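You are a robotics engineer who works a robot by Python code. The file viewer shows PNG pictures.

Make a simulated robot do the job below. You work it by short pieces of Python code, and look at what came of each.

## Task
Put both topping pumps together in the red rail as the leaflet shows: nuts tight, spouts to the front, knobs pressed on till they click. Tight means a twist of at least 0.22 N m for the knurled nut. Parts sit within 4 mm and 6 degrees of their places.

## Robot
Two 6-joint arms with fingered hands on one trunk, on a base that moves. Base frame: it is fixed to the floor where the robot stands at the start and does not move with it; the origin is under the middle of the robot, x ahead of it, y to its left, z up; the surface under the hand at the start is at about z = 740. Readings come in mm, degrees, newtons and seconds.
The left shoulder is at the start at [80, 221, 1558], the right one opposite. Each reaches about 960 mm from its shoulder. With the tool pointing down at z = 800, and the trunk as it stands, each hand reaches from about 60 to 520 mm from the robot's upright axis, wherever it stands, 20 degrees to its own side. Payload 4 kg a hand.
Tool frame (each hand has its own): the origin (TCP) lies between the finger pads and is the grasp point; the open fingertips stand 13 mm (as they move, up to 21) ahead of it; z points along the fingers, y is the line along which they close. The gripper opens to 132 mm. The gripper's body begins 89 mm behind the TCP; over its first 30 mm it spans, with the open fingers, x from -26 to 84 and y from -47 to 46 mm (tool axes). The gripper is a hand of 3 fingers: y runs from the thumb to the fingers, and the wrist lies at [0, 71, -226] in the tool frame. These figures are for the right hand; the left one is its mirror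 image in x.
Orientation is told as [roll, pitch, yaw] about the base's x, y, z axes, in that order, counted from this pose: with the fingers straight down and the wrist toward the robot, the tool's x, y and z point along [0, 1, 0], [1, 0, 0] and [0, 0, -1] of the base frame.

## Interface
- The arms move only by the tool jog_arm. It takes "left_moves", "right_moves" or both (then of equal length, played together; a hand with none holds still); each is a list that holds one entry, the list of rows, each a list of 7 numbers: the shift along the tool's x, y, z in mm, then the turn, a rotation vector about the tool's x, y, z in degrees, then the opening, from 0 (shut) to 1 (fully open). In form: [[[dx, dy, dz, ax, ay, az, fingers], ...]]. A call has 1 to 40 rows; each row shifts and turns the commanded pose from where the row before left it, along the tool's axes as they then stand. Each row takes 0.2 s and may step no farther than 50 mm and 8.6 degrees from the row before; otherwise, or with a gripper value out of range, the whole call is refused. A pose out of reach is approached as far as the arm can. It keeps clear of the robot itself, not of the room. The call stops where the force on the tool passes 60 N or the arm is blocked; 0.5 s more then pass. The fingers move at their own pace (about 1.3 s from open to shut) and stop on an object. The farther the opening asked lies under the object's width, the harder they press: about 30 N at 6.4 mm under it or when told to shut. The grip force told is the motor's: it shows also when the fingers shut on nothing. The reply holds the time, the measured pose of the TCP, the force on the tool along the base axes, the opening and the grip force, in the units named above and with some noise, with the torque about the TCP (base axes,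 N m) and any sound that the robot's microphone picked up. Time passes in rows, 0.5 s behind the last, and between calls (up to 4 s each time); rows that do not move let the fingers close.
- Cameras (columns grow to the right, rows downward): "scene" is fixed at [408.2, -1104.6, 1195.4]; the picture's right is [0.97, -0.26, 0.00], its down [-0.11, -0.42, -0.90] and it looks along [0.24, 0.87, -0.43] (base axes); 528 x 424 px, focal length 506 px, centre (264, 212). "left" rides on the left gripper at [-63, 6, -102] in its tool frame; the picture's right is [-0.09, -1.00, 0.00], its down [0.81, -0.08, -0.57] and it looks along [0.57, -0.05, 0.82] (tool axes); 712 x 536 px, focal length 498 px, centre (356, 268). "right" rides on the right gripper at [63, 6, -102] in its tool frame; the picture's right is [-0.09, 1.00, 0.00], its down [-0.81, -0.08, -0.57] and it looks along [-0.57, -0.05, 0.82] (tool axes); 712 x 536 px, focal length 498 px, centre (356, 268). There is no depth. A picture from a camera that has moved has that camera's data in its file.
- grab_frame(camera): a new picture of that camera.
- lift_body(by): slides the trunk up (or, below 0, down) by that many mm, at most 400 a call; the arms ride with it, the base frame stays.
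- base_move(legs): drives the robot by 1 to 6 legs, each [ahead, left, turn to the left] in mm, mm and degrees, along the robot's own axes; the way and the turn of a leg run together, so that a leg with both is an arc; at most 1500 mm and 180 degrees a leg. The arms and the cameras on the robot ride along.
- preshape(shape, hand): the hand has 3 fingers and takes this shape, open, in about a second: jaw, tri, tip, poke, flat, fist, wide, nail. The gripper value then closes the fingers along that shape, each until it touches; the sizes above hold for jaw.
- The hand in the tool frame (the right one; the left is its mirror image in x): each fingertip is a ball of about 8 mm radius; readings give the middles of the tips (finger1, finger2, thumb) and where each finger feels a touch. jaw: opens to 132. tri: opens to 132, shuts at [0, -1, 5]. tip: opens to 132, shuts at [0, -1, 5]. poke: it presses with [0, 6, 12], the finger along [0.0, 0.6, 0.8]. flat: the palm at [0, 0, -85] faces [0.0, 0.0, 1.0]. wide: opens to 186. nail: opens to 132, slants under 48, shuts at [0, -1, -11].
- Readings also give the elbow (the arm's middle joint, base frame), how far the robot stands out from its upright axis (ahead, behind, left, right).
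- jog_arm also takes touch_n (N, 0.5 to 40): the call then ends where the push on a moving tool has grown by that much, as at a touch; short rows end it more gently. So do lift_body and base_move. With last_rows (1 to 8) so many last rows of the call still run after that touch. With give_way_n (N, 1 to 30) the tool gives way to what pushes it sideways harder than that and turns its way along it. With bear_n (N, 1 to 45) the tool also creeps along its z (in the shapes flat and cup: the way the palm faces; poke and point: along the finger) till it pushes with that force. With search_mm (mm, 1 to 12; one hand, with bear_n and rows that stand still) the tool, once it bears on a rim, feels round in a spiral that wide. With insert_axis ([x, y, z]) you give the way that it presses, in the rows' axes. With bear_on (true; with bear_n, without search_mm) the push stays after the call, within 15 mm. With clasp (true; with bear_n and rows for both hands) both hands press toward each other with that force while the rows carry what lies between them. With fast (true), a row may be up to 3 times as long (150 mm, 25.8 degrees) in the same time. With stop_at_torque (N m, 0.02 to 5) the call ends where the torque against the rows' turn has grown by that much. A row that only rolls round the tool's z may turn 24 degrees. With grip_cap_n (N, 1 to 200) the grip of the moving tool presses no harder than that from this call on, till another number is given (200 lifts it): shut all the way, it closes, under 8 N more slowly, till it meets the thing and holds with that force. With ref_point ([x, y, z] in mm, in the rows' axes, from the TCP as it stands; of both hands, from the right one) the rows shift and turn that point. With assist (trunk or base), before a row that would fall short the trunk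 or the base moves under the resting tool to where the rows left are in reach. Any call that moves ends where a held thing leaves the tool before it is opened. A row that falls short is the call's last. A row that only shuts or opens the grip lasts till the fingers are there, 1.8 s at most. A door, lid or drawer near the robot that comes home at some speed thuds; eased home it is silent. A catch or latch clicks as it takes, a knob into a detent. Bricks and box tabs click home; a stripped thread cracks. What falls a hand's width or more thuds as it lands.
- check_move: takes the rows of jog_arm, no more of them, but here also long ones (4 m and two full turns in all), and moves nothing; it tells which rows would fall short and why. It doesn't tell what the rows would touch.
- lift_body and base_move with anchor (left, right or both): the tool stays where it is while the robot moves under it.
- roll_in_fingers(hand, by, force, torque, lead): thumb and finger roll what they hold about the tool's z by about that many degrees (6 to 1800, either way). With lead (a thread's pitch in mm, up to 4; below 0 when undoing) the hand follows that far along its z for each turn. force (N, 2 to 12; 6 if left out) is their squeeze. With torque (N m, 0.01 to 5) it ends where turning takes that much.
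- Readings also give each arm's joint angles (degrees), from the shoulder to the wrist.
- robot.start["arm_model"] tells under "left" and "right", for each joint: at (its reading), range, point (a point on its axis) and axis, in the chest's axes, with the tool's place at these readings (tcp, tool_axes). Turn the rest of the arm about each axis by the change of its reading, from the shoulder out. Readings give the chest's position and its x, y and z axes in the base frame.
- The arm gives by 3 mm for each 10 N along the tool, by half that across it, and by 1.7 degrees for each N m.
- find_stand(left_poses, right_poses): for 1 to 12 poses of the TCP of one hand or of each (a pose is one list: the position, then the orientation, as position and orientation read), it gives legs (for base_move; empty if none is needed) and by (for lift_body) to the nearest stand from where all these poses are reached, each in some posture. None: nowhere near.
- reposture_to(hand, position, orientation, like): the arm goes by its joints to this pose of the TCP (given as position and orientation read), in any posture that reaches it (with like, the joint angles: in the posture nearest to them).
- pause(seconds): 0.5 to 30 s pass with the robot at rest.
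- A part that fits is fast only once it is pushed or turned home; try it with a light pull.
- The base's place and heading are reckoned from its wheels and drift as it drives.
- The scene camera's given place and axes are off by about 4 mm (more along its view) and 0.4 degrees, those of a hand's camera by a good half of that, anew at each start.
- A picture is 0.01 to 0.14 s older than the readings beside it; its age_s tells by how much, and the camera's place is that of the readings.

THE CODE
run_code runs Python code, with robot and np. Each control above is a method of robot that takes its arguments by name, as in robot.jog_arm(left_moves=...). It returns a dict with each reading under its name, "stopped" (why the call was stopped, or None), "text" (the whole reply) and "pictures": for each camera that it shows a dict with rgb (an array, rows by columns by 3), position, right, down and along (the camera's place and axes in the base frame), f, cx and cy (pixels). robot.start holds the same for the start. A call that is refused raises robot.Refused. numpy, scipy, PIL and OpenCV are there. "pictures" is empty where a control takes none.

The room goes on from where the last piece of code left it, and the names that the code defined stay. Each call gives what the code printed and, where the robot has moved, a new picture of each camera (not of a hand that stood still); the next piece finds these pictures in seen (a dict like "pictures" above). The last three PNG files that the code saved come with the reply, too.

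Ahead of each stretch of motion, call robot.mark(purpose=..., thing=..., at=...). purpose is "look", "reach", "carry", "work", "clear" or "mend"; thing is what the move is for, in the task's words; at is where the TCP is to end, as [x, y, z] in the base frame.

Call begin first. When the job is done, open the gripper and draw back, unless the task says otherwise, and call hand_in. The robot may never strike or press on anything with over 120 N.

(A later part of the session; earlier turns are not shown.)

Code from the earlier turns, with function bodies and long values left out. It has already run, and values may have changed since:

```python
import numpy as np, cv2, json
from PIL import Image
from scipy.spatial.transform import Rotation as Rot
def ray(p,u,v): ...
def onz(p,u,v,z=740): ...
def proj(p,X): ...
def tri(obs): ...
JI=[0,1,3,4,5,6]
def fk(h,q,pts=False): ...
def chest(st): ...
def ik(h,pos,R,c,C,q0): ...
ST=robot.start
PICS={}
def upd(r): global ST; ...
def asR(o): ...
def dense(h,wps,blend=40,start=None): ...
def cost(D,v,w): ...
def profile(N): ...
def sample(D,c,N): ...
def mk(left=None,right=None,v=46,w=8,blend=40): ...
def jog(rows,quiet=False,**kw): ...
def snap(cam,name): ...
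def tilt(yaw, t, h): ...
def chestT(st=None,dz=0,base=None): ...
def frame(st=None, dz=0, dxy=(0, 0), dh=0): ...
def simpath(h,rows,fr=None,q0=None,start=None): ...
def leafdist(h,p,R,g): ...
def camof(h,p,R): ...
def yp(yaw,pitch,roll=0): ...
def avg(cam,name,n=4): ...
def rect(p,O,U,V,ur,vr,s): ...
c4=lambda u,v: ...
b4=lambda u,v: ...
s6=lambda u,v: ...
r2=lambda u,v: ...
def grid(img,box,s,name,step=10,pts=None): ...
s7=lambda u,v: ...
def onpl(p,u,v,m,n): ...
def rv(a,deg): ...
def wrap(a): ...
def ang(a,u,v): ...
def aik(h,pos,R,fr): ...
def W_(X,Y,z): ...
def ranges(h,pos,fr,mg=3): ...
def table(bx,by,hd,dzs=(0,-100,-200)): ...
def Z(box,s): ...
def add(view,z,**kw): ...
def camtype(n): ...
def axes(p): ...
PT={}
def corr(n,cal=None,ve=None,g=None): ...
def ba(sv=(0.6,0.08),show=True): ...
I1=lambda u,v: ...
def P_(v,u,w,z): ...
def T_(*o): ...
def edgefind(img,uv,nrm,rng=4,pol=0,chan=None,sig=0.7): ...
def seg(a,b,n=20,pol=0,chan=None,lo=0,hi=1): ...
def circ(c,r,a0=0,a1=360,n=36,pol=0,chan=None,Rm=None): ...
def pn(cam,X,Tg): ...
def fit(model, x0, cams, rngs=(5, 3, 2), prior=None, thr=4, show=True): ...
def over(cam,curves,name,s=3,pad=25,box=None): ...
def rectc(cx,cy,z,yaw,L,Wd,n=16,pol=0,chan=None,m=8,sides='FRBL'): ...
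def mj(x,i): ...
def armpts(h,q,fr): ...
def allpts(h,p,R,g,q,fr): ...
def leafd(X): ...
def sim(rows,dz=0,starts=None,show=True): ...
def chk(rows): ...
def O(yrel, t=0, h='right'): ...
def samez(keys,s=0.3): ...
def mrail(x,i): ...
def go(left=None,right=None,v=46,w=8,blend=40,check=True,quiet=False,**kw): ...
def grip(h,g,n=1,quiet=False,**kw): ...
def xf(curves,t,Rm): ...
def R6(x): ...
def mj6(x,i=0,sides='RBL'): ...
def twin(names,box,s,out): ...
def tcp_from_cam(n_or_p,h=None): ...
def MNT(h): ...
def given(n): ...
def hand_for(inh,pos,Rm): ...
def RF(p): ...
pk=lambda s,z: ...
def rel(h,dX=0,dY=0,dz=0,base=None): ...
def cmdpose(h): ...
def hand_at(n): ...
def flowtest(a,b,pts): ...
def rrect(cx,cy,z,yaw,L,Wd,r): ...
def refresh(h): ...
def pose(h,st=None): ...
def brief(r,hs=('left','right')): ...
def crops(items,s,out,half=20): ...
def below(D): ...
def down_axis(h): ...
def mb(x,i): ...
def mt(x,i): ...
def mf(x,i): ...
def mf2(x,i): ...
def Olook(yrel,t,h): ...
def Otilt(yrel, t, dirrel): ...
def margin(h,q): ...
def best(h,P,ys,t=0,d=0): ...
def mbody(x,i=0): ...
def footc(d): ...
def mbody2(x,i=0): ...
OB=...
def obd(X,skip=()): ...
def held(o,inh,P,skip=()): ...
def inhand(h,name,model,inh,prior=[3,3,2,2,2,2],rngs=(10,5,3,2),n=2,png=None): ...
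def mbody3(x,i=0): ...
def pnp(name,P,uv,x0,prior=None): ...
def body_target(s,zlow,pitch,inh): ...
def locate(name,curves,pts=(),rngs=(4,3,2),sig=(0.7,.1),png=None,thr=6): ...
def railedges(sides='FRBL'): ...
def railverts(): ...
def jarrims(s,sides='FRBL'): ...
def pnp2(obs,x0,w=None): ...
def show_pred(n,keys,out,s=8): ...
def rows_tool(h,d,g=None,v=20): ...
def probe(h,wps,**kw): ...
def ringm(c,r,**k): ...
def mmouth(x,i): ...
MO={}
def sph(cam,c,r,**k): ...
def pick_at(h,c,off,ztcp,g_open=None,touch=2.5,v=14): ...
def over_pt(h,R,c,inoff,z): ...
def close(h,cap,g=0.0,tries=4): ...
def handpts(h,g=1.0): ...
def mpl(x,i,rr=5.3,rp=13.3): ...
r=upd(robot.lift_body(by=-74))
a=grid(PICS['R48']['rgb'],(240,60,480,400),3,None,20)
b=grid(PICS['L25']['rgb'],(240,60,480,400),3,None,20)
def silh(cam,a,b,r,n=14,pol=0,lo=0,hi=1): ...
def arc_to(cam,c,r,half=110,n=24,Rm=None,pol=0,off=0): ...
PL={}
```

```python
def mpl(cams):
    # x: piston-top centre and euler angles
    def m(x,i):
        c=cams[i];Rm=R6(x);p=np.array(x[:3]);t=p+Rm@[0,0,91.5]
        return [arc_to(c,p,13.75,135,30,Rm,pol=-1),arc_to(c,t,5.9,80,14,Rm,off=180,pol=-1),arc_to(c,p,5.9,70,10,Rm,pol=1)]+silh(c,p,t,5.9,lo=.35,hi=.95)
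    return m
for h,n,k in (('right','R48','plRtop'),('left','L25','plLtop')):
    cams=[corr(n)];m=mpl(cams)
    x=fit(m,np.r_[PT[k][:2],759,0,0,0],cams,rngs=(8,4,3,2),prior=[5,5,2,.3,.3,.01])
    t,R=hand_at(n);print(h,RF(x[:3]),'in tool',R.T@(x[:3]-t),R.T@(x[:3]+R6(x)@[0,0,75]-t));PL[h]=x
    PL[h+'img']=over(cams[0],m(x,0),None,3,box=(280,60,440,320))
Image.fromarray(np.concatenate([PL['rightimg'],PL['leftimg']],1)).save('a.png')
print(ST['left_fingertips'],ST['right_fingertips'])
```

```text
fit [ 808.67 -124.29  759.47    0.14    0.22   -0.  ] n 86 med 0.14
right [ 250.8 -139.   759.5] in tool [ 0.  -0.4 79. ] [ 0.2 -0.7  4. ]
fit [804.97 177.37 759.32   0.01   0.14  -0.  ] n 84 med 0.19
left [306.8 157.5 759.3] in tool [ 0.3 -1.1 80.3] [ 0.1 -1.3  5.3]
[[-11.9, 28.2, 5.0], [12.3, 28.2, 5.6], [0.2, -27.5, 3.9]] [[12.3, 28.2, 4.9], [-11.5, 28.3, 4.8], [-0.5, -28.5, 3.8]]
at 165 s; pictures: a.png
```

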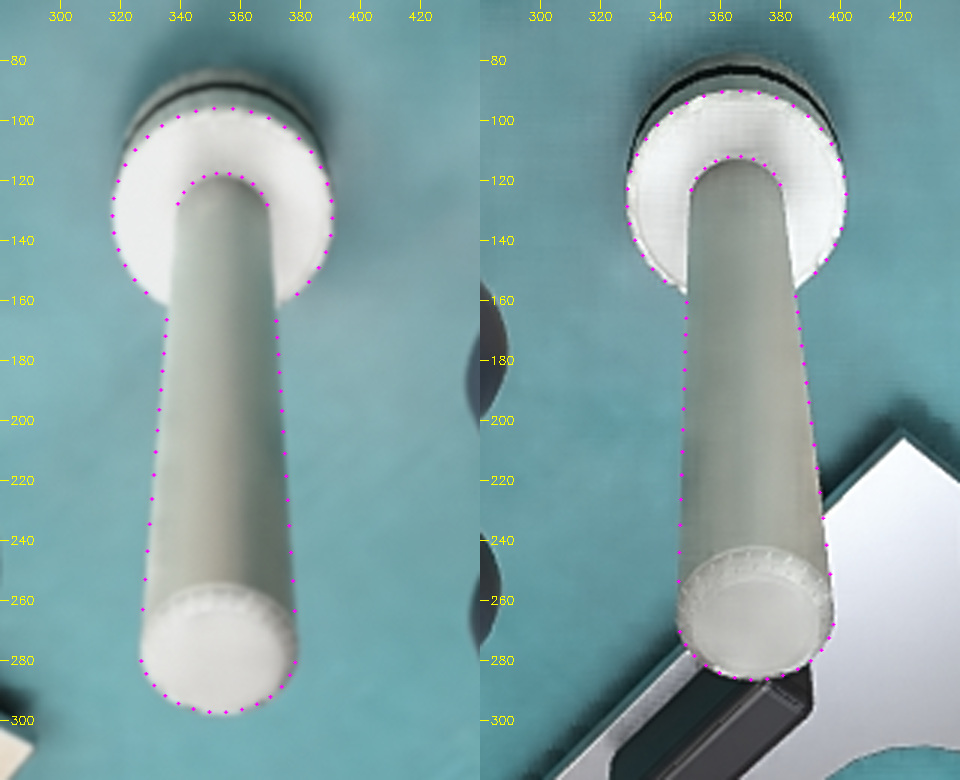

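```python
rows={'right':[[0,-1.3,0,0,0,0,0.2],[0,-1.3,0,0,0,0,0.12],[0,0,0,0,0,0,0.0],[0,0,0,0,0,0,0.0]],
      'left':[[0,-1.6,0,0,0,0,0.2],[0,-1.6,0,0,0,0,0.12],[0,0,0,0,0,0,0.0],[0,0,0,0,0,0,0.0]]}
r=jog(rows,grip_cap_n=8);print(r['left_fingertips'],r['right_fingertips'])
avg('right','R49',2);avg('left','L26',2)
a=grid(PICS['R49']['rgb'],(240,60,480,400),3,None,20);b=grid(PICS['L26']['rgb'],(240,60,480,400),3,None,20)
Image.fromarray(np.concatenate([a,b],1)).save('a.png')
```

```text
t 167.6 stopped: None
  right [ 810.2 -124.1  837.5] rail [ 252.4 -139.1  837.5] [  -0.2    0.3 -120.4] F [0.2, 1.0, 0.1] T [0.01, -0.01, 0.0] w 1.6 gf 6.1 q [-7, 25, 56, 35, -55, 120]
  left [806.4 174.8 839. ] rail [307.7 154.6 839. ] [ -0.1   0.1 143.4] F [-0.4, 0.8, 0.2] T [0.01, -0.01, -0.03] w 4.5 gf 7.9 q [3, 28, 51, 35, -54, 119]
  > left_touch: [[-6.6, 3.7, 4.2], [6.2, 4.9, 4.8], [-0.4, -3.5, 3.2]]
  > right_touch: [[5.2, 5.5, 5.3], [-5.4, 8.4, 5.1], [-0.2, -0.8, 4.1]]
[[-12.3, 7.3, 3.6], [11.9, 6.6, 5.3], [-0.6, -9.3, 3.3]] [[11.8, 6.9, 5.1], [-12.3, 10.6, 5.0], [-0.2, -7.5, 3.3]]
at 168 s; pictures: scene, right, left, a.png
```

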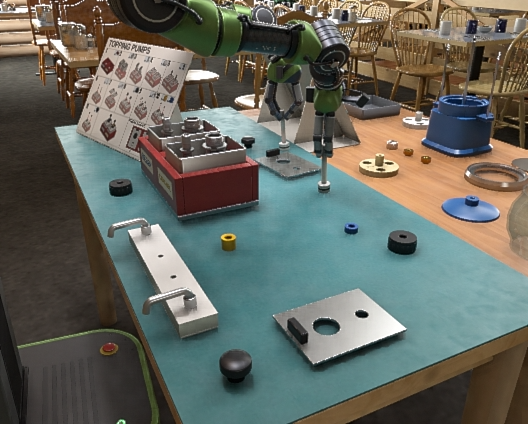

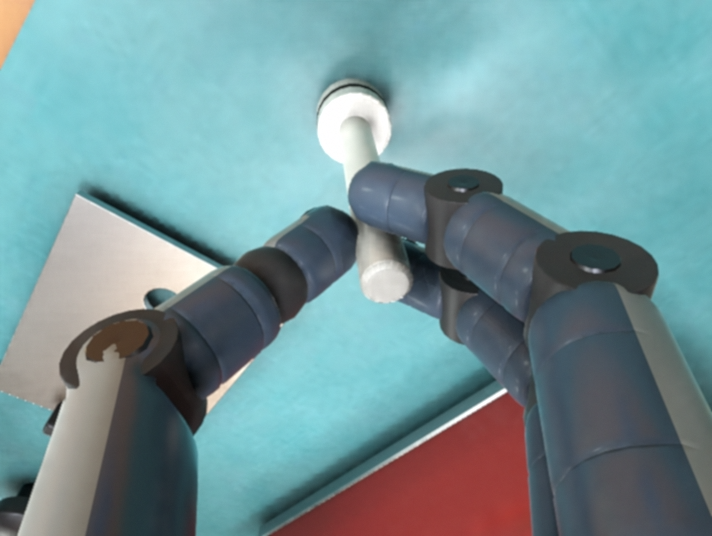

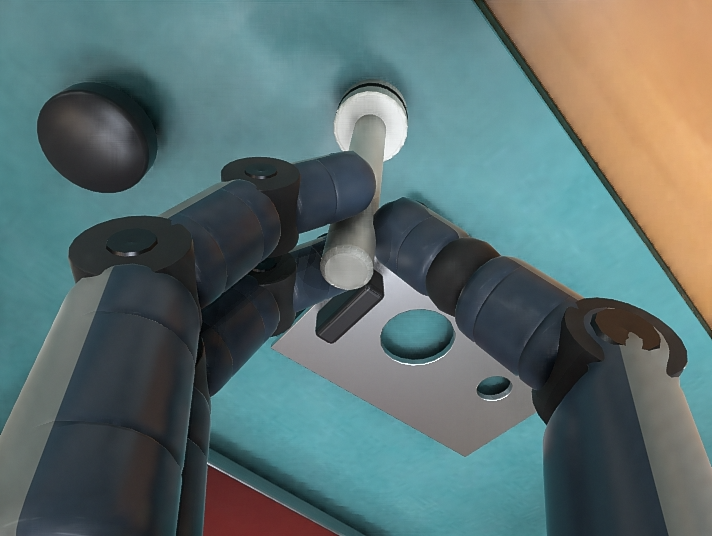

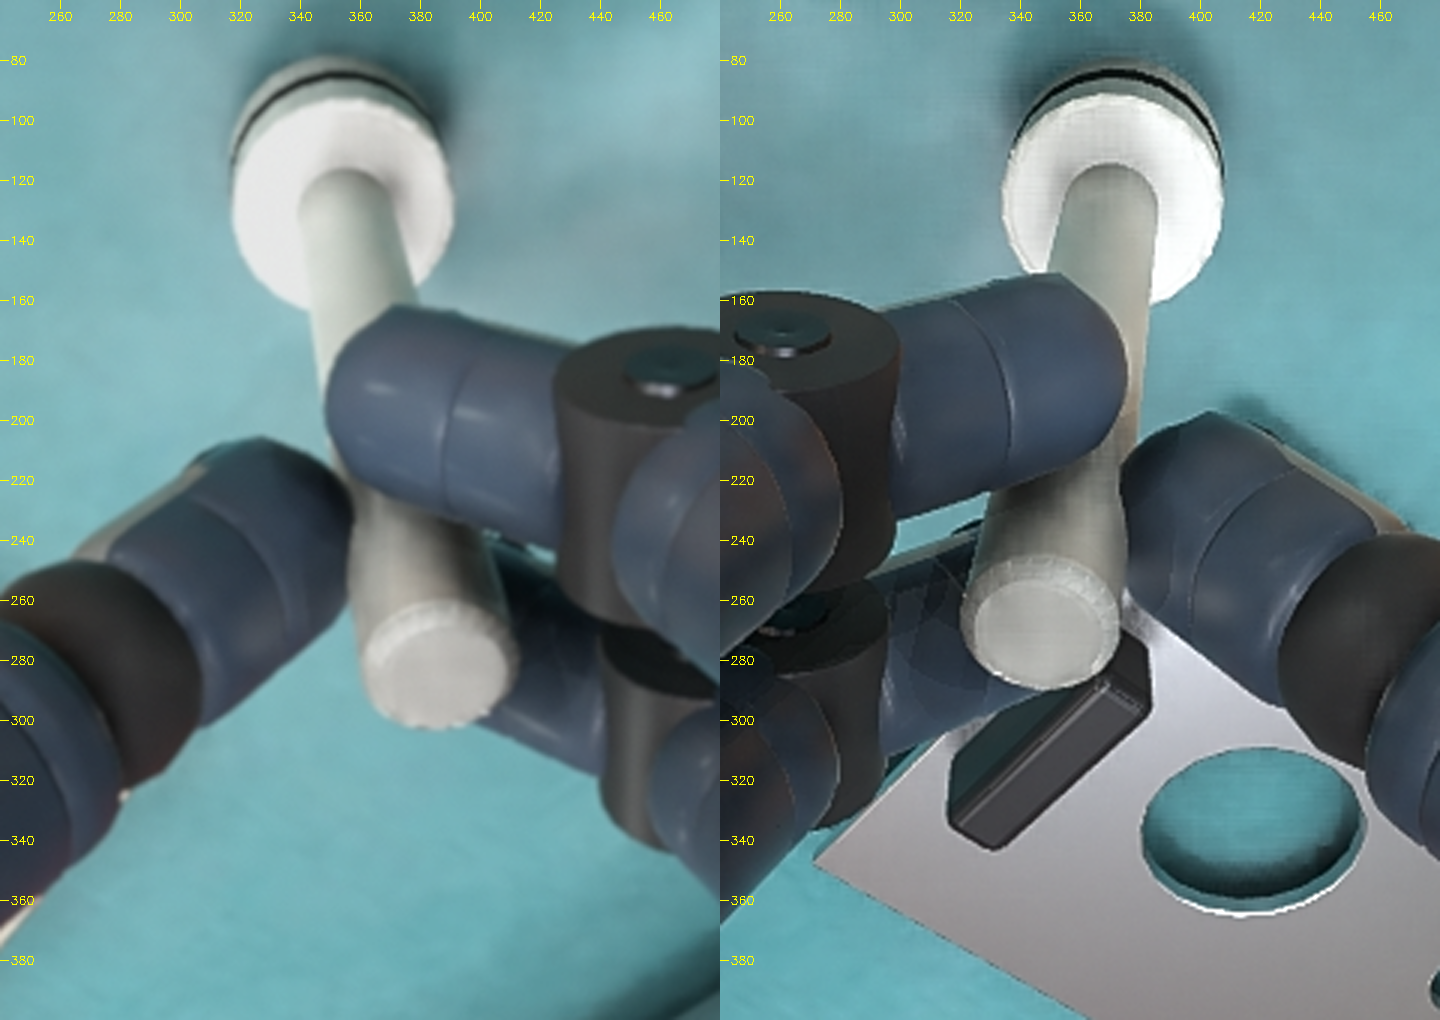

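```python
robot.mark(purpose='carry',thing='plungers',at=[float(MO[-1][0]),float(MO[-1][1]),930.])
wl=[(rel('left',dz=25),None),(rel('left',dX=-15,dY=-5,dz=100),None)];wr=[(rel('right',dz=25),None),(rel('right',dX=-15,dY=5,dz=100),None)]
rows=mk(wl,wr,v=30);o=sim(rows)
if chk(rows): r=jog(rows)
print(ST['left_fingertips'],ST['right_fingertips'])
avg('right','R50',3);avg('left','L27',3)
a=grid(PICS['R50']['rgb'],(240,60,480,400),3,None,20);b=grid(PICS['L27']['rgb'],(240,60,480,400),3,None,20)
Image.fromarray(np.concatenate([a,b],1)).save('a.png')
```

```text
left margin [20, 26, 32, 38, 39] jump 7 leaflet 61 end q [  2.  23.  76.  29. -70. 132.]
right margin [24, 30, 36, 41, 40] jump 6 leaflet 356 end q [ -8.  21.  80.  29. -71. 132.]
arm-arm 193
5 rows: every row is in reach
left fingertips at the last pose, as now bent (base frame): [[795.0, 182.0, 935.0], [780.0, 162.0, 934.0], [800.0, 162.0, 936.0]]
right fingertips at the last pose, as now bent (base frame): [[801.0, -133.0, 933.0], [778.0, -124.0, 933.0], [798.0, -114.0, 935.0]]
t 169.1 stopped: None
  left [792.4 166.8 938.7] rail [292.4 149.6 938.7] [ -0.1   0.2 143.3] F [0.1, -0.8, 0.0] T [-0.01, 0.0, -0.01] w 4.2 gf 7.8 q [2, 23, 76, 29, -70, 132]
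  right [ 794.  -121.4  936.3] rail [ 237.  -133.3  936.3] [  -0.2    0.2 -120.8] F [0.0, 0.5, 0.1] T [-0.03, -0.01, 0.03] w 0.1 gf 8.2 q [-8, 21, 80, 29, -71, 132]
  > left_touch: [[-7.1, 3.2, 4.6], [5.8, 4.9, 3.7], [0.0, -2.4, 3.2]]
  > right_touch: [[6.1, 7.6, 2.1], [-6.7, 8.4, 3.6], [-0.4, 1.7, 3.3]]
[[-12.3, 7.3, 3.6], [12.1, 7.5, 4.2], [-0.6, -9.3, 3.3]] [[11.6, 4.3, 3.9], [-11.5, 8.0, 4.1], [0.7, -5.1, 2.8]]
at 169 s; pictures: scene, right, left, a.png
```

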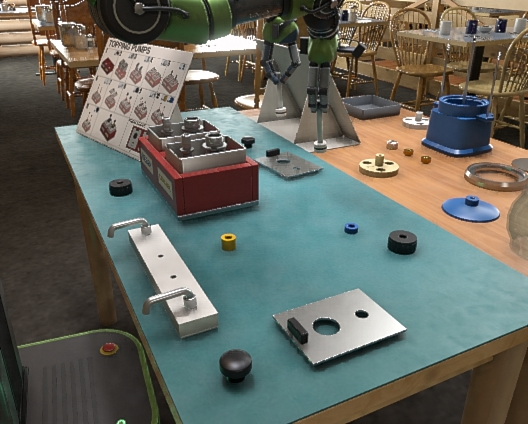

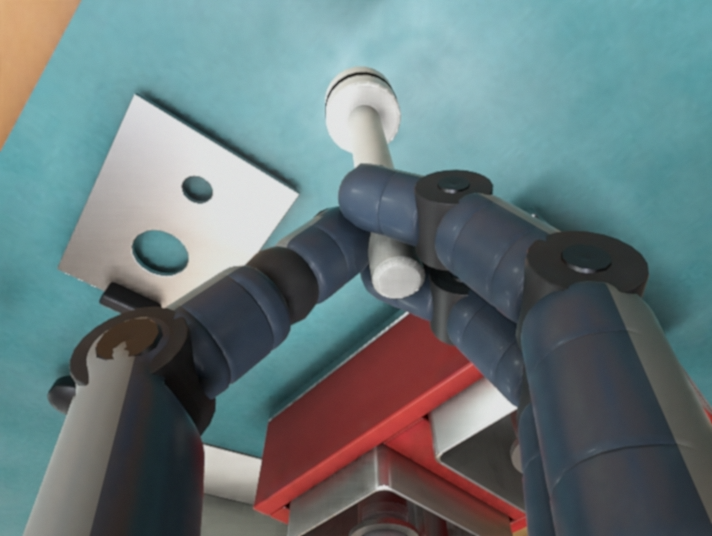

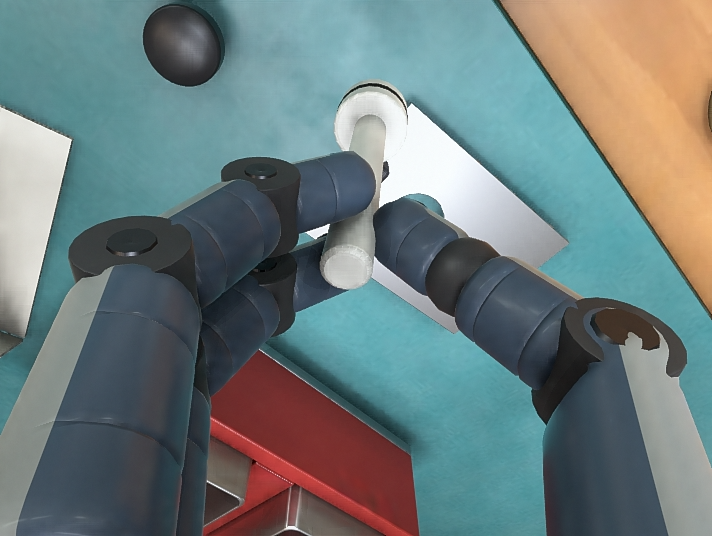

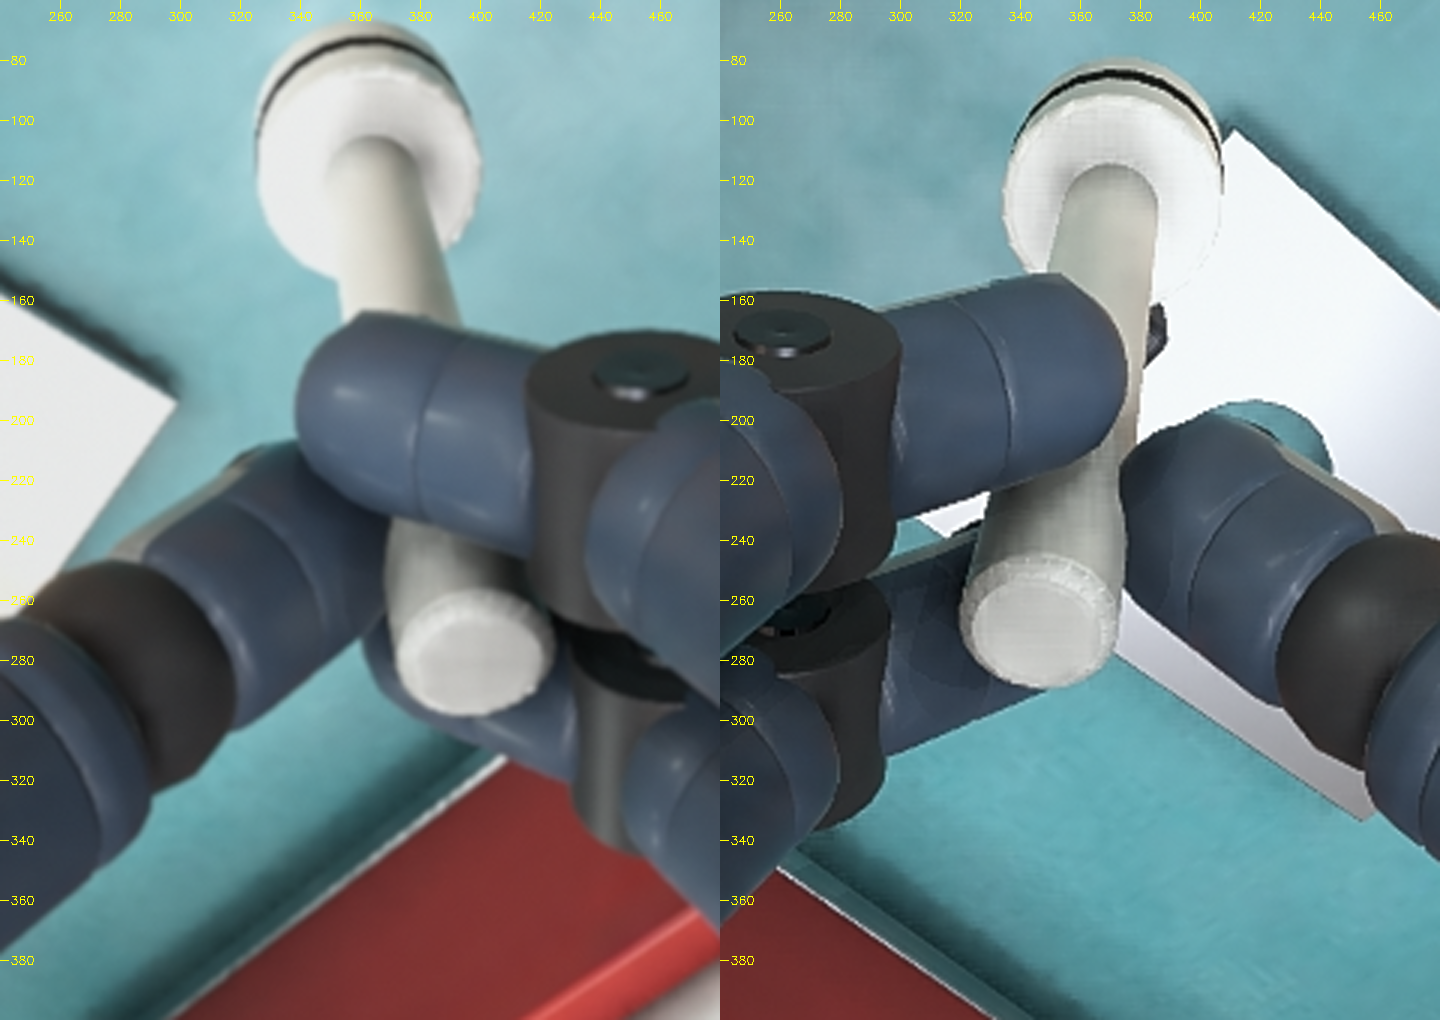

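```python
def mpl2(cams):
    def m(x,i):
        c=cams[i];Rm=R6(x);p=np.array(x[:3]);t=p+Rm@[0,0,91.5]
        return [arc_to(c,p,13.75,115,30,Rm,pol=-1),arc_to(c,t,5.9,70,14,Rm,off=180,pol=0),arc_to(c,p,5.9,60,10,Rm,pol=1),arc_to(c,t+Rm@[0,0,0],5.0,60,10,Rm,pol=-1)][:3]+silh(c,p,t,5.9,n=6,lo=.88,hi=.98)
    return m
INH={}
def pl_in(h,n,uvp,uvt):
    cam=corr(n);t,R=hand_at(n)
    p=onz(cam,*uvp,t[2]-79.5);q=onz(cam,*uvt,t[2]+11.8);ax=(q-p)/np.linalg.norm(q-p)
    m=mpl2([cam]);x=fit(m,np.r_[p,-np.degrees(ax[1]),np.degrees(ax[0]),0],[cam],rngs=(4,3,2),prior=[5,5,1.5,5,5,.01])
    ax=R6(x)[:,2];print(h,n,'piston top in tool',R.T@(x[:3]-t),'rod at tips',R.T@(x[:3]+ax*75-t),'axis',np.round(R.T@ax*57.3,1))
    INH[h]=(R.T@(x[:3]-t),R.T@R6(x));return over(cam,m(x,0),None,3,box=(280,50,440,320))
a=pl_in('right','R49',(354,127.5),(386,282));b=pl_in('right','R50',(362.5,117.5),(398,278));avg('right','R51',3);c=pl_in('right','R51',(362.5,117.5),(398,278));d=pl_in('left','L27',(371,126),(346,269))
Image.fromarray(np.concatenate([a,b,c,d],1)).save('a.png')
r=robot.grab_frame(camera='right');print(r['text'])
```

```text
fit [ 811.76 -124.47  760.85    3.31   -3.37    0.  ] n 66 med 0.37
right R49 piston top in tool [ 1.7 -0.1 76.7] rod at tips [-0.1  5.5  1.9] axis [ -1.4   4.3 -57.1]
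fit [ 795.94 -126.01  855.56    1.21   -5.87   -0.  ] n 67 med 0.23
right R50 piston top in tool [ 4.3  3.2 80.7] rod at tips [-1.8  8.3  6.1] axis [ -4.6   3.9 -57. ]
fit [ 795.94 -126.    855.49    1.19   -5.91   -0.  ] n 66 med 0.32
right R51 piston top in tool [ 4.3  3.2 80.8] rod at tips [-1.8  8.3  6.2] axis [ -4.7   3.9 -57. ]
fit [796.1  166.5  860.81  -2.03  -4.51  -0.  ] n 61 med 0.24
left L27 piston top in tool [-1.8 -3.  77.9] rod at tips [-0.6  3.1  3.1] axis [  1.    4.7 -57.1]
taken
at 169 s; pictures: a.png
```

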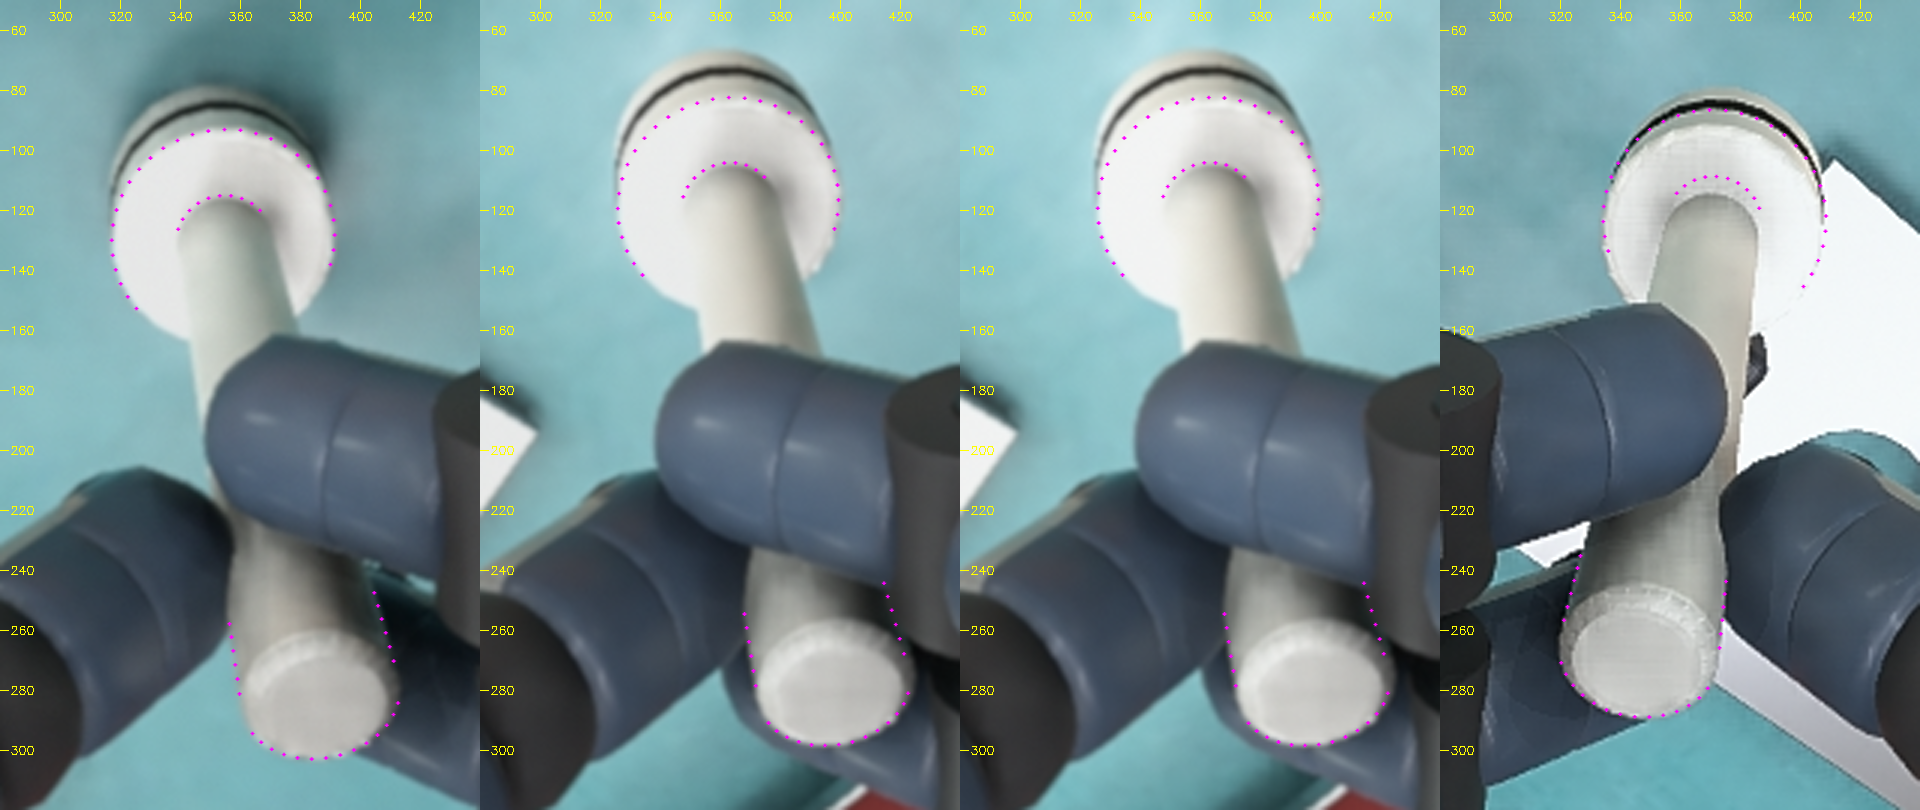

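```python
cam=corr('L25');p0=PL['left'][:3]
def m(x,i): return [arc_to(cam,p0+[0,0,-x[0]],13.75,55,16,pol=-1),arc_to(cam,p0+[0,0,-x[1]],13.9,55,16,pol=1),arc_to(cam,p0+[0,0,-x[2]],13.75,55,16,pol=-1)]
for z in (0,7,10,13,16,20): print(z,proj(cam,arc_to(cam,p0+[0,0,-z],13.75,1,3)[0][1]))
x=fit(m,[8,13,19],[cam],rngs=(2,2));zo=x
def mpl3(cams):
    def m(x,i):
        c=cams[i];Rm=R6(x);p=np.array(x[:3]);ax=Rm[:,2];t=p+ax*91.5
        return [arc_to(c,p,13.75,115,30,Rm,pol=-1),arc_to(c,p-ax*zo[0],13.75,55,14,Rm,pol=-1),arc_to(c,p-ax*zo[1],13.9,55,14,Rm,pol=1),arc_to(c,t,5.9,70,14,Rm,off=180,pol=0),arc_to(c,p,5.9,60,10,Rm,pol=1)]+silh(c,p,t,5.9,n=6,lo=.88,hi=.98)+silh(c,p,t,5.9,n=5,lo=.08,hi=.25)
    return m
def pl_in(h,n,init,zt=(79.5,80.3)):
    cam=corr(n);t,R=hand_at(n);best_=None
    if isinstance(init,list):
        p=onz(cam,*init[0],t[2]-80);q=onz(cam,*init[1],t[2]+11.3);ax=(q-p)/np.linalg.norm(q-p)
    else: p=t+R@init[0];ax=R@init[1]
    m=mpl3([cam]);x=fit(m,np.r_[p,-np.degrees(ax[1]),np.degrees(ax[0]),0],[cam],rngs=(2.5,2,2),prior=[5,5,.7,5,5,.01])
    ax=R6(x)[:,2];print(h,n,'piston top in tool',R.T@(x[:3]-t),'rod at tips',R.T@(x[:3]+ax*75-t),'axis',np.round(R.T@ax*57.3,1))
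    INH[h]=(R.T@(x[:3]-t),R.T@ax);return over(cam,m(x,0),None,3,box=(280,50,440,320)),x
b,_=pl_in('right','R51',[(363,118),(398,279.5)]);d,_=pl_in('left','L27',[(371,126.5),(346,269)])
Image.fromarray(np.concatenate([b,d],1)).save('a.png')
```

```text
0 [364.   90.4]
7 [363.8  85.1]
10 [363.7  83. ]
13 [363.6  80.9]
16 [363.6  78.8]
20 [363.5  76.2]
fit [ 7.41 11.16 16.88] n 41 med 0.15
fit [ 796.   -126.26  856.29    1.27   -5.55    0.  ] n 99 med 0.33
right R51 piston top in tool [ 4.5  3.4 80. ] rod at tips [-1.2  8.3  5.3] axis [ -4.3   3.8 -57. ]
fit [794.83 165.01 860.58  -2.92  -3.74  -0.  ] n 101 med 0.2
left L27 piston top in tool [ 0.1 -2.8 78.1] rod at tips [-0.2  3.1  3.3] axis [ -0.2   4.6 -57.1]
at 169 s; pictures: a.png
```

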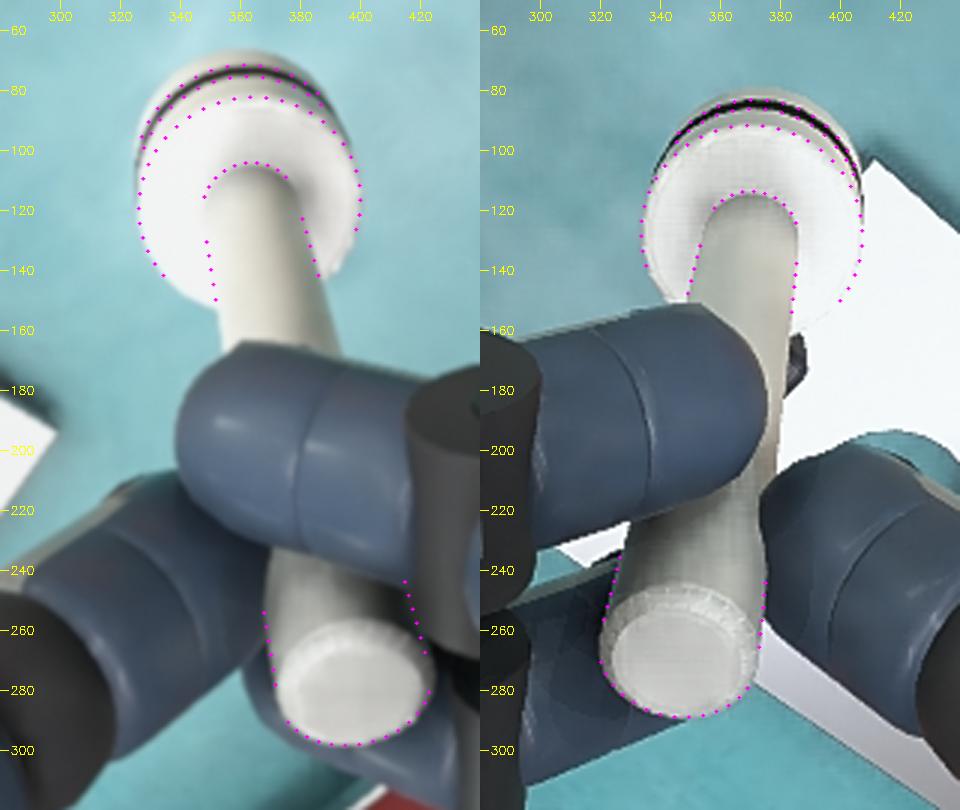

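```python
def align(a,b):
    a=a/np.linalg.norm(a);b=b/np.linalg.norm(b);c=np.cross(a,b);s=np.linalg.norm(c)
    return np.eye(3) if s<1e-9 else Rot.from_rotvec(c/s*np.arctan2(s,a@b)).as_matrix()
def pl_target(h,R0,P):
    R=align(R0@INH[h][1],np.array([0,0,1.]))@R0
    return np.array(P,float)-R@(INH[h][0]-20.5*INH[h][1]),R
SG={'left':1,'right':-1}
for y in (150,165,178):
    W={}
    for h in SG:
        s=SG[h];m=MO[s][:3];p,R=pl_target(h,O(s*y),np.r_[m[:2],905])
        _,Rm=pl_target(h,O(s*(132+y)/2),m)
        W[h]=[(rel(h,dX=130,dY=s*(20 if s>0 else 25),dz=12,base=p),Rm),(rel(h,dz=10,base=p),R),(p,R)]
    rows=mk(W['left'],W['right'],v=40);print(y);o=sim(rows);chk(rows)
    for h in SG: print([obd((p+R@(INH[h][0]-20.5*INH[h][1]))[None])[1] for p,R,q,_ in o[h]])
```

```text
150
left margin [36, 31, 25, 19, 14, 9, 4, -1, -5, -5] jump 8 leaflet 102 end q [-23. -10. 128.   1. -82. 178.]
right margin [36, 31, 25, 20, 15, 11, 7, 3, 1, 1] jump 6 leaflet 259 end q [-23.  -4. 123.  11. -83. 171.]
arm-arm 59
10 rows: left hand would fall short: row 9 (row 9: joint 6 at its end (1 is at the shoulder); short by 21.0 mm and 2.0 degrees; no clear posture reaches the last pose from here; it does with the base 71.0 mm ahead and 71.0 to the left; it does with the tool turned by [-13.0, -7.0, 1.0] degrees about the base axes; with assist the robot looks for a place from which the rows are in reach)
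left fingertips at the last pose, as now bent (base frame): [[546.0, 48.0, 1000.0], [538.0, 26.0, 1000.0], [557.0, 32.0, 1000.0]]
right fingertips at the last pose, as now bent (base frame): [[584.0, -110.0, 1001.0], [565.0, -95.0, 1002.0], [583.0, -95.0, 1003.0]]
[11, 39, 76, 114, 100, 74, 46, 19, 16, 8]
[6, 27, 58, 91, 81, 62, 35, 18, 15, 8]
165
left margin [36, 29, 21, 14, 7, 0, -7, -1, 4, 5] jump 352 leaflet 102 end q [ -25.   -9.  128.   -9.  -83. -167.]
right margin [36, 29, 21, 13, 7, 1, -3, -6, -2, -1] jump 354 leaflet 274 end q [ -25.   -5.  124.    0.  -81. -174.]
arm-arm 65
10 rows: left hand would fall short: row 7, 8, 9 (row 7: joint 6 at its end (1 is at the shoulder); short by 26.0 mm and 4.0 degrees; another posture of the arm reaches the last pose; with assist the robot looks for a place from which the rows are in reach)
right hand would fall short: row 7, 8, 9 (row 7: joint 6 at its end (1 is at the shoulder); short by 11.0 mm and 2.0 degrees; no clear posture reaches the last pose from here; it does with the base 100.0 mm ahead and 0.0 to the left; it does with the tool turned by [-5.0, -14.0, 0.0] degrees about the base axes; with assist the robot looks for a place from which the rows are in reach)
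left fingertips at the last pose, as now bent (base frame): [[542.0, 48.0, 1000.0], [541.0, 24.0, 1000.0], [558.0, 35.0, 1000.0]]
right fingertips at the last pose, as now bent (base frame): [[582.0, -113.0, 1001.0], [567.0, -94.0, 1002.0], [584.0, -99.0, 1002.0]]
[11, 39, 76, 114, 100, 74, 46, 19, 16, 8]
[6, 27, 58, 91, 81, 61, 34, 18, 15, 8]
178
left margin [35, 27, 18, 9, 0, -7, 1, 11, 17, 18] jump 351 leaflet 102 end q [ -27.   -9.  127.  -18.  -86. -154.]
right margin [35, 27, 17, 8, 0, -7, -1, 6, 10, 11] jump 353 leaflet 275 end q [ -27.   -6.  124.   -9.  -82. -161.]
arm-arm 46
10 rows: left hand would fall short: row 6, 7, 8, 9 (row 6: joint 6 at its end (1 is at the shoulder); short by 29.0 mm and 5.0 degrees; another posture of the arm reaches the last pose; with assist the robot looks for a place from which the rows are in reach)
right hand would fall short: row 6, 7, 8, 9 (row 6: joint 6 at its end (1 is at the shoulder); short by 24.0 mm and 5.0 degrees; another posture of the arm reaches the last pose; with assist the robot looks for a place from which the rows are in reach)
left fingertips at the last pose, as now bent (base frame): [[540.0, 47.0, 1000.0], [544.0, 23.0, 1000.0], [557.0, 37.0, 1000.0]]
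right fingertips at the last pose, as now bent (base frame): [[579.0, -115.0, 1001.0], [570.0, -93.0, 1002.0], [585.0, -101.0, 1002.0]]
[11, 40, 77, 116, 98, 72, 42, 18, 16, 8]
[6, 28, 60, 92, 80, 60, 32, 18, 16, 8]
at 169 s; pictures: scene
```

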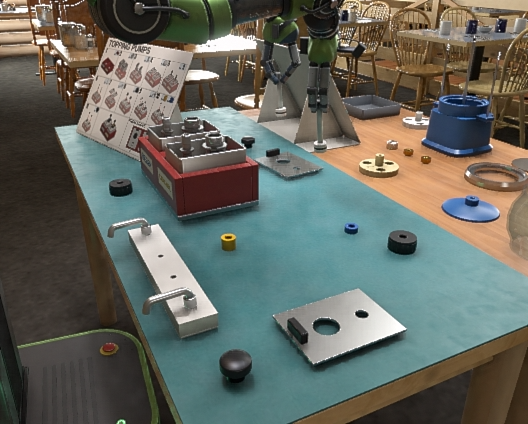

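```python
OB.pop('plR',None);OB.pop('plL',None)
YW={'left':134,'right':-143}
W={}
for h in SG:
    s=SG[h];m=MO[s][:3];p,R=pl_target(h,O(YW[h]),np.r_[m[:2],903])
    _,Rm=pl_target(h,O((s*132+YW[h])/2),m)
    W[h]=[(rel(h,dX=130,dY=s*(25 if s>0 else 30),dz=8,base=p),Rm),(rel(h,dz=12,base=p),R),(p,R)]
    print(h,[ (aik(h,p-[0,0,d],R,frame())[JI].round()) for d in (0,70,100)])
rows=mk(W['left'],W['right'],v=36,blend=25);o=sim(rows);ok=chk(rows)
for h in SG: print([obd((p+R@(INH[h][0]-20.5*INH[h][1]))[None])[1] for p,R,q,_ in o[h]])
```

```text
left [array([-20.,  -9., 128.,  11., -84., 161.]), array([-20., -12., 118.,  12., -72., 159.]), array([-20., -13., 113.,  12., -67., 157.])]
right [array([-22.,  -4., 122.,  15., -84., 164.]), array([-22.,  -7., 113.,  16., -73., 161.]), array([-22.,  -7., 109.,  16., -68., 159.])]
left margin [38, 34, 30, 27, 23, 20, 17, 15, 12, 10, 10] jump 7 leaflet 101 end q [-20.  -9. 128.  11. -84. 161.]
right margin [37, 33, 29, 24, 20, 17, 15, 12, 9, 7, 8] jump 5 leaflet 253 end q [-22.  -4. 122.  15. -84. 164.]
arm-arm 44
11 rows: every row is in reach
left fingertips at the last pose, as now bent (base frame): [[549.0, 48.0, 998.0], [535.0, 28.0, 998.0], [555.0, 29.0, 998.0]]
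right fingertips at the last pose, as now bent (base frame): [[585.0, -109.0, 999.0], [564.0, -96.0, 1000.0], [582.0, -94.0, 1000.0]]
[86, 94, 106, 119, 108, 85, 62, 36, 17, 15, 6]
[104, 119, 112, 103, 87, 68, 50, 27, 17, 14, 6]
at 169 s; pictures: scene
```

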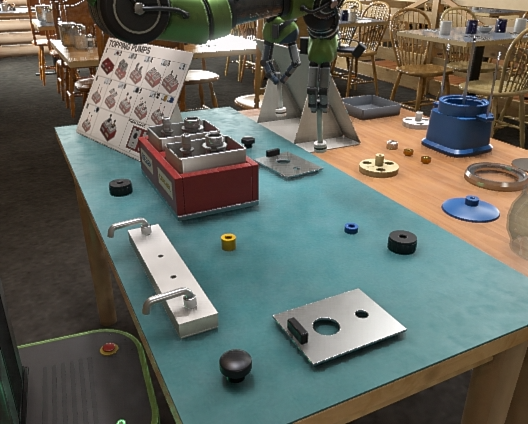

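```python
r=jog(rows);print(ST['left_fingertips'],ST['right_fingertips'])
avg('right','R52',3);avg('left','L28',3);avg('scene','S9',4)
a=grid(PICS['R52']['rgb'],(240,0,480,320),3,None,20);b=grid(PICS['L28']['rgb'],(240,0,480,320),3,None,20)
Image.fromarray(np.concatenate([a,b],1)).save('a.png')
```

```text
t 172.1 stopped: None
  left [ 548.    33.5 1003.2] rail [  26.5   67.3 1003.2] [  0.   -4.5 145.5] F [-0.9, 0.8, -0.4] T [-0.03, 0.01, -0.01] w 4.2 gf 8.2 q [-19, -9, 127, 12, -84, 161]
  right [ 579.3  -98.2 1005.4] rail [  31.2  -68.1 1005.4] [  -4.4   -3.8 -131.5] F [0.0, 0.2, 0.0] T [-0.04, -0.03, 0.02] w 0.1 gf 7.7 q [-22, -4, 122, 15, -85, 164]
  > left_touch: [[-5.5, 4.1, 3.7], [5.6, 5.3, 4.4], [0.0, -4.0, 2.7]]
  > right_touch: [[6.6, 7.0, 2.1], [-5.5, 8.3, 2.8], [-0.3, 1.7, 2.8]]
[[-12.3, 7.3, 3.6], [12.1, 7.5, 4.2], [-0.6, -9.3, 3.3]] [[11.6, 4.3, 3.9], [-12.0, 7.3, 4.7], [-0.7, -3.6, 3.0]]
at 172 s; pictures: scene, right, left, a.png
```

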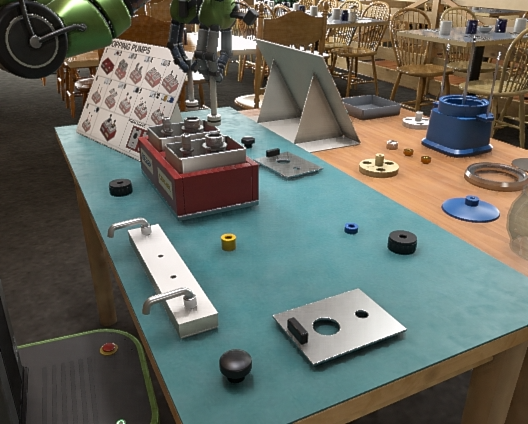

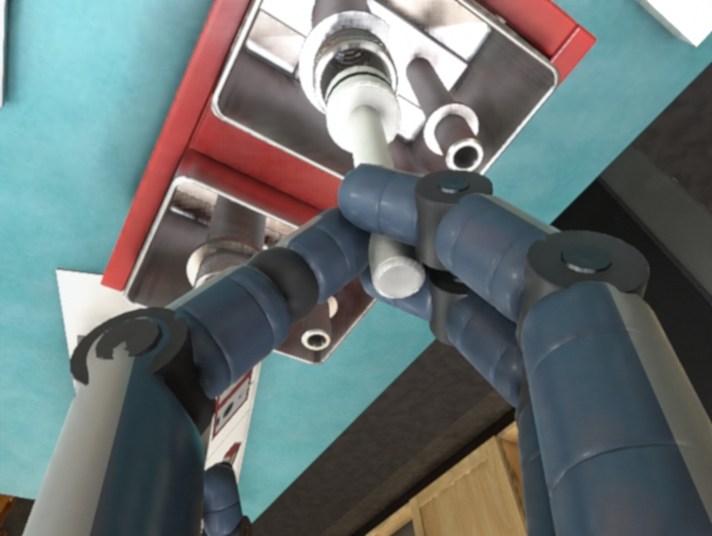

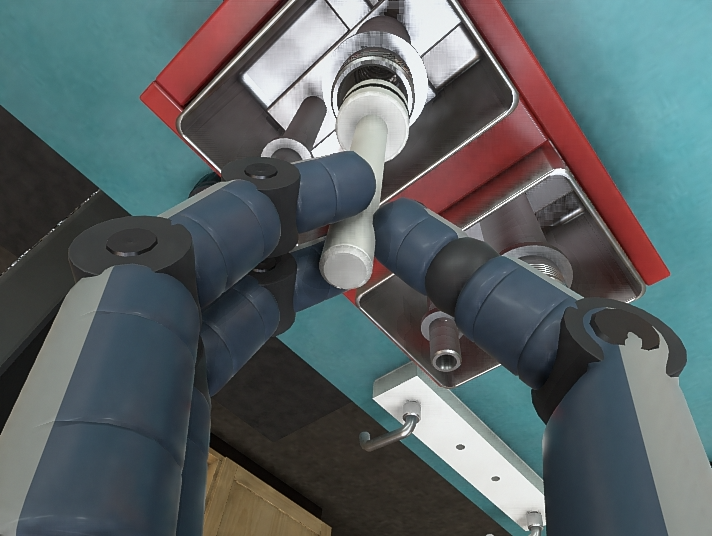

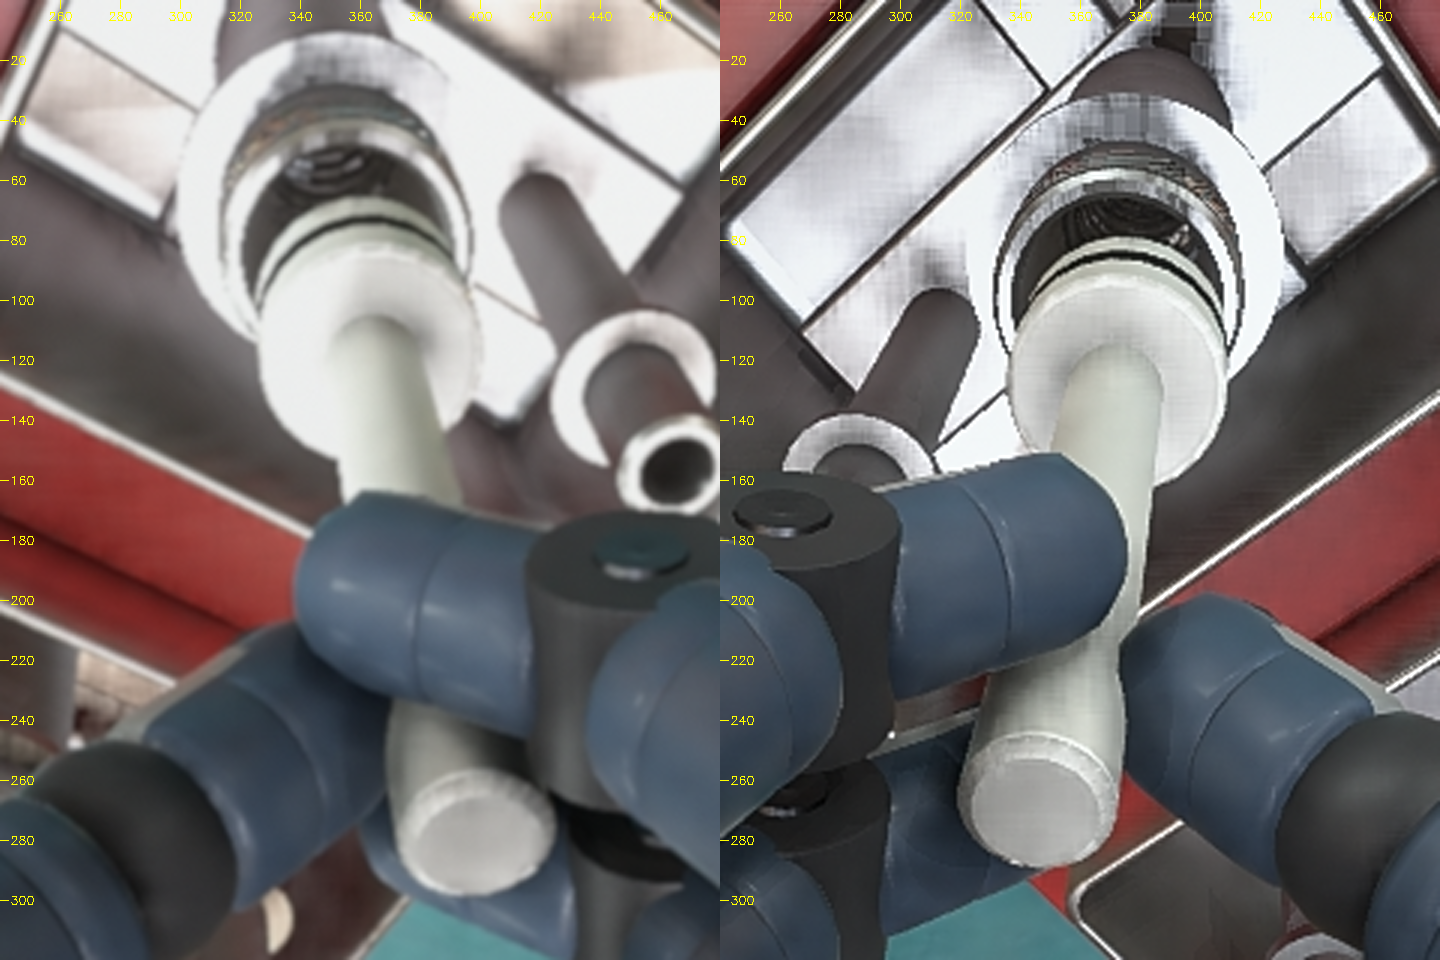

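```python
def mouth_fit(n,s):
    cam=corr(n)
    def m(x,i):
        c=np.array(x[:3]);return [arc_to(cam,c,14.3,75,20,pol=1),arc_to(cam,c,17.6,85,24,pol=-1),arc_to(cam,c-[0,0,20.7],25,95,24,pol=0)]
    x=fit(m,MO[s][:3],[cam],rngs=(4,2.5,2),prior=[4,4,.5]);return x,m(x,0)
ims=[]
for h,n in (('right','R52'),('left','L28')):
    s=SG[h];im,x=pl_in(h,n,INH[h]);ax=R6(x)[:,2];bot=x[:3]-20*ax
    mo,cv=mouth_fit(n,s);print(h,'bottom',RF(bot),'mouth',RF(mo),'prior',RF(MO[s][:3]),'axis',ax*57.3)
    ims.append(over(corr(n),cv+mpl3([corr(n)])(x,0),None,5,box=(290,0,440,305)))
Image.fromarray(np.concatenate(ims,1)).save('a.png')
```

```text
fit [ 572.89 -104.36  927.95    0.38    0.8    -0.  ] n 90 med 0.18
right R52 piston top in tool [ 5.2  3.7 77.7] rod at tips [0.6 8.4 2.9] axis [ -3.5   3.6 -57.1]
fit [ 571.41 -103.02  881.55] n 55 med 0.51
right bottom [ 23.4 -72.7 908. ] mouth [ 22.5 -71.2 881.6] prior [ 23.4 -71.6 885.3] axis [ 0.8 -0.4 57.3]
fit [545.79  35.22 925.92  -0.63  -0.12   0.  ] n 100 med 0.17
left L28 piston top in tool [-0.2 -3.3 77.2] rod at tips [-0.7  3.2  2.5] axis [ -0.4   5.  -57.1]
fit [543.69  36.25 885.4 ] n 52 med 0.48
left bottom [ 24.7  69.1 905.9] mouth [ 22.8  70.8 885.4] prior [ 23.7  69.4 885.7] axis [-0.1  0.6 57.3]
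at 172 s; pictures: a.png
```

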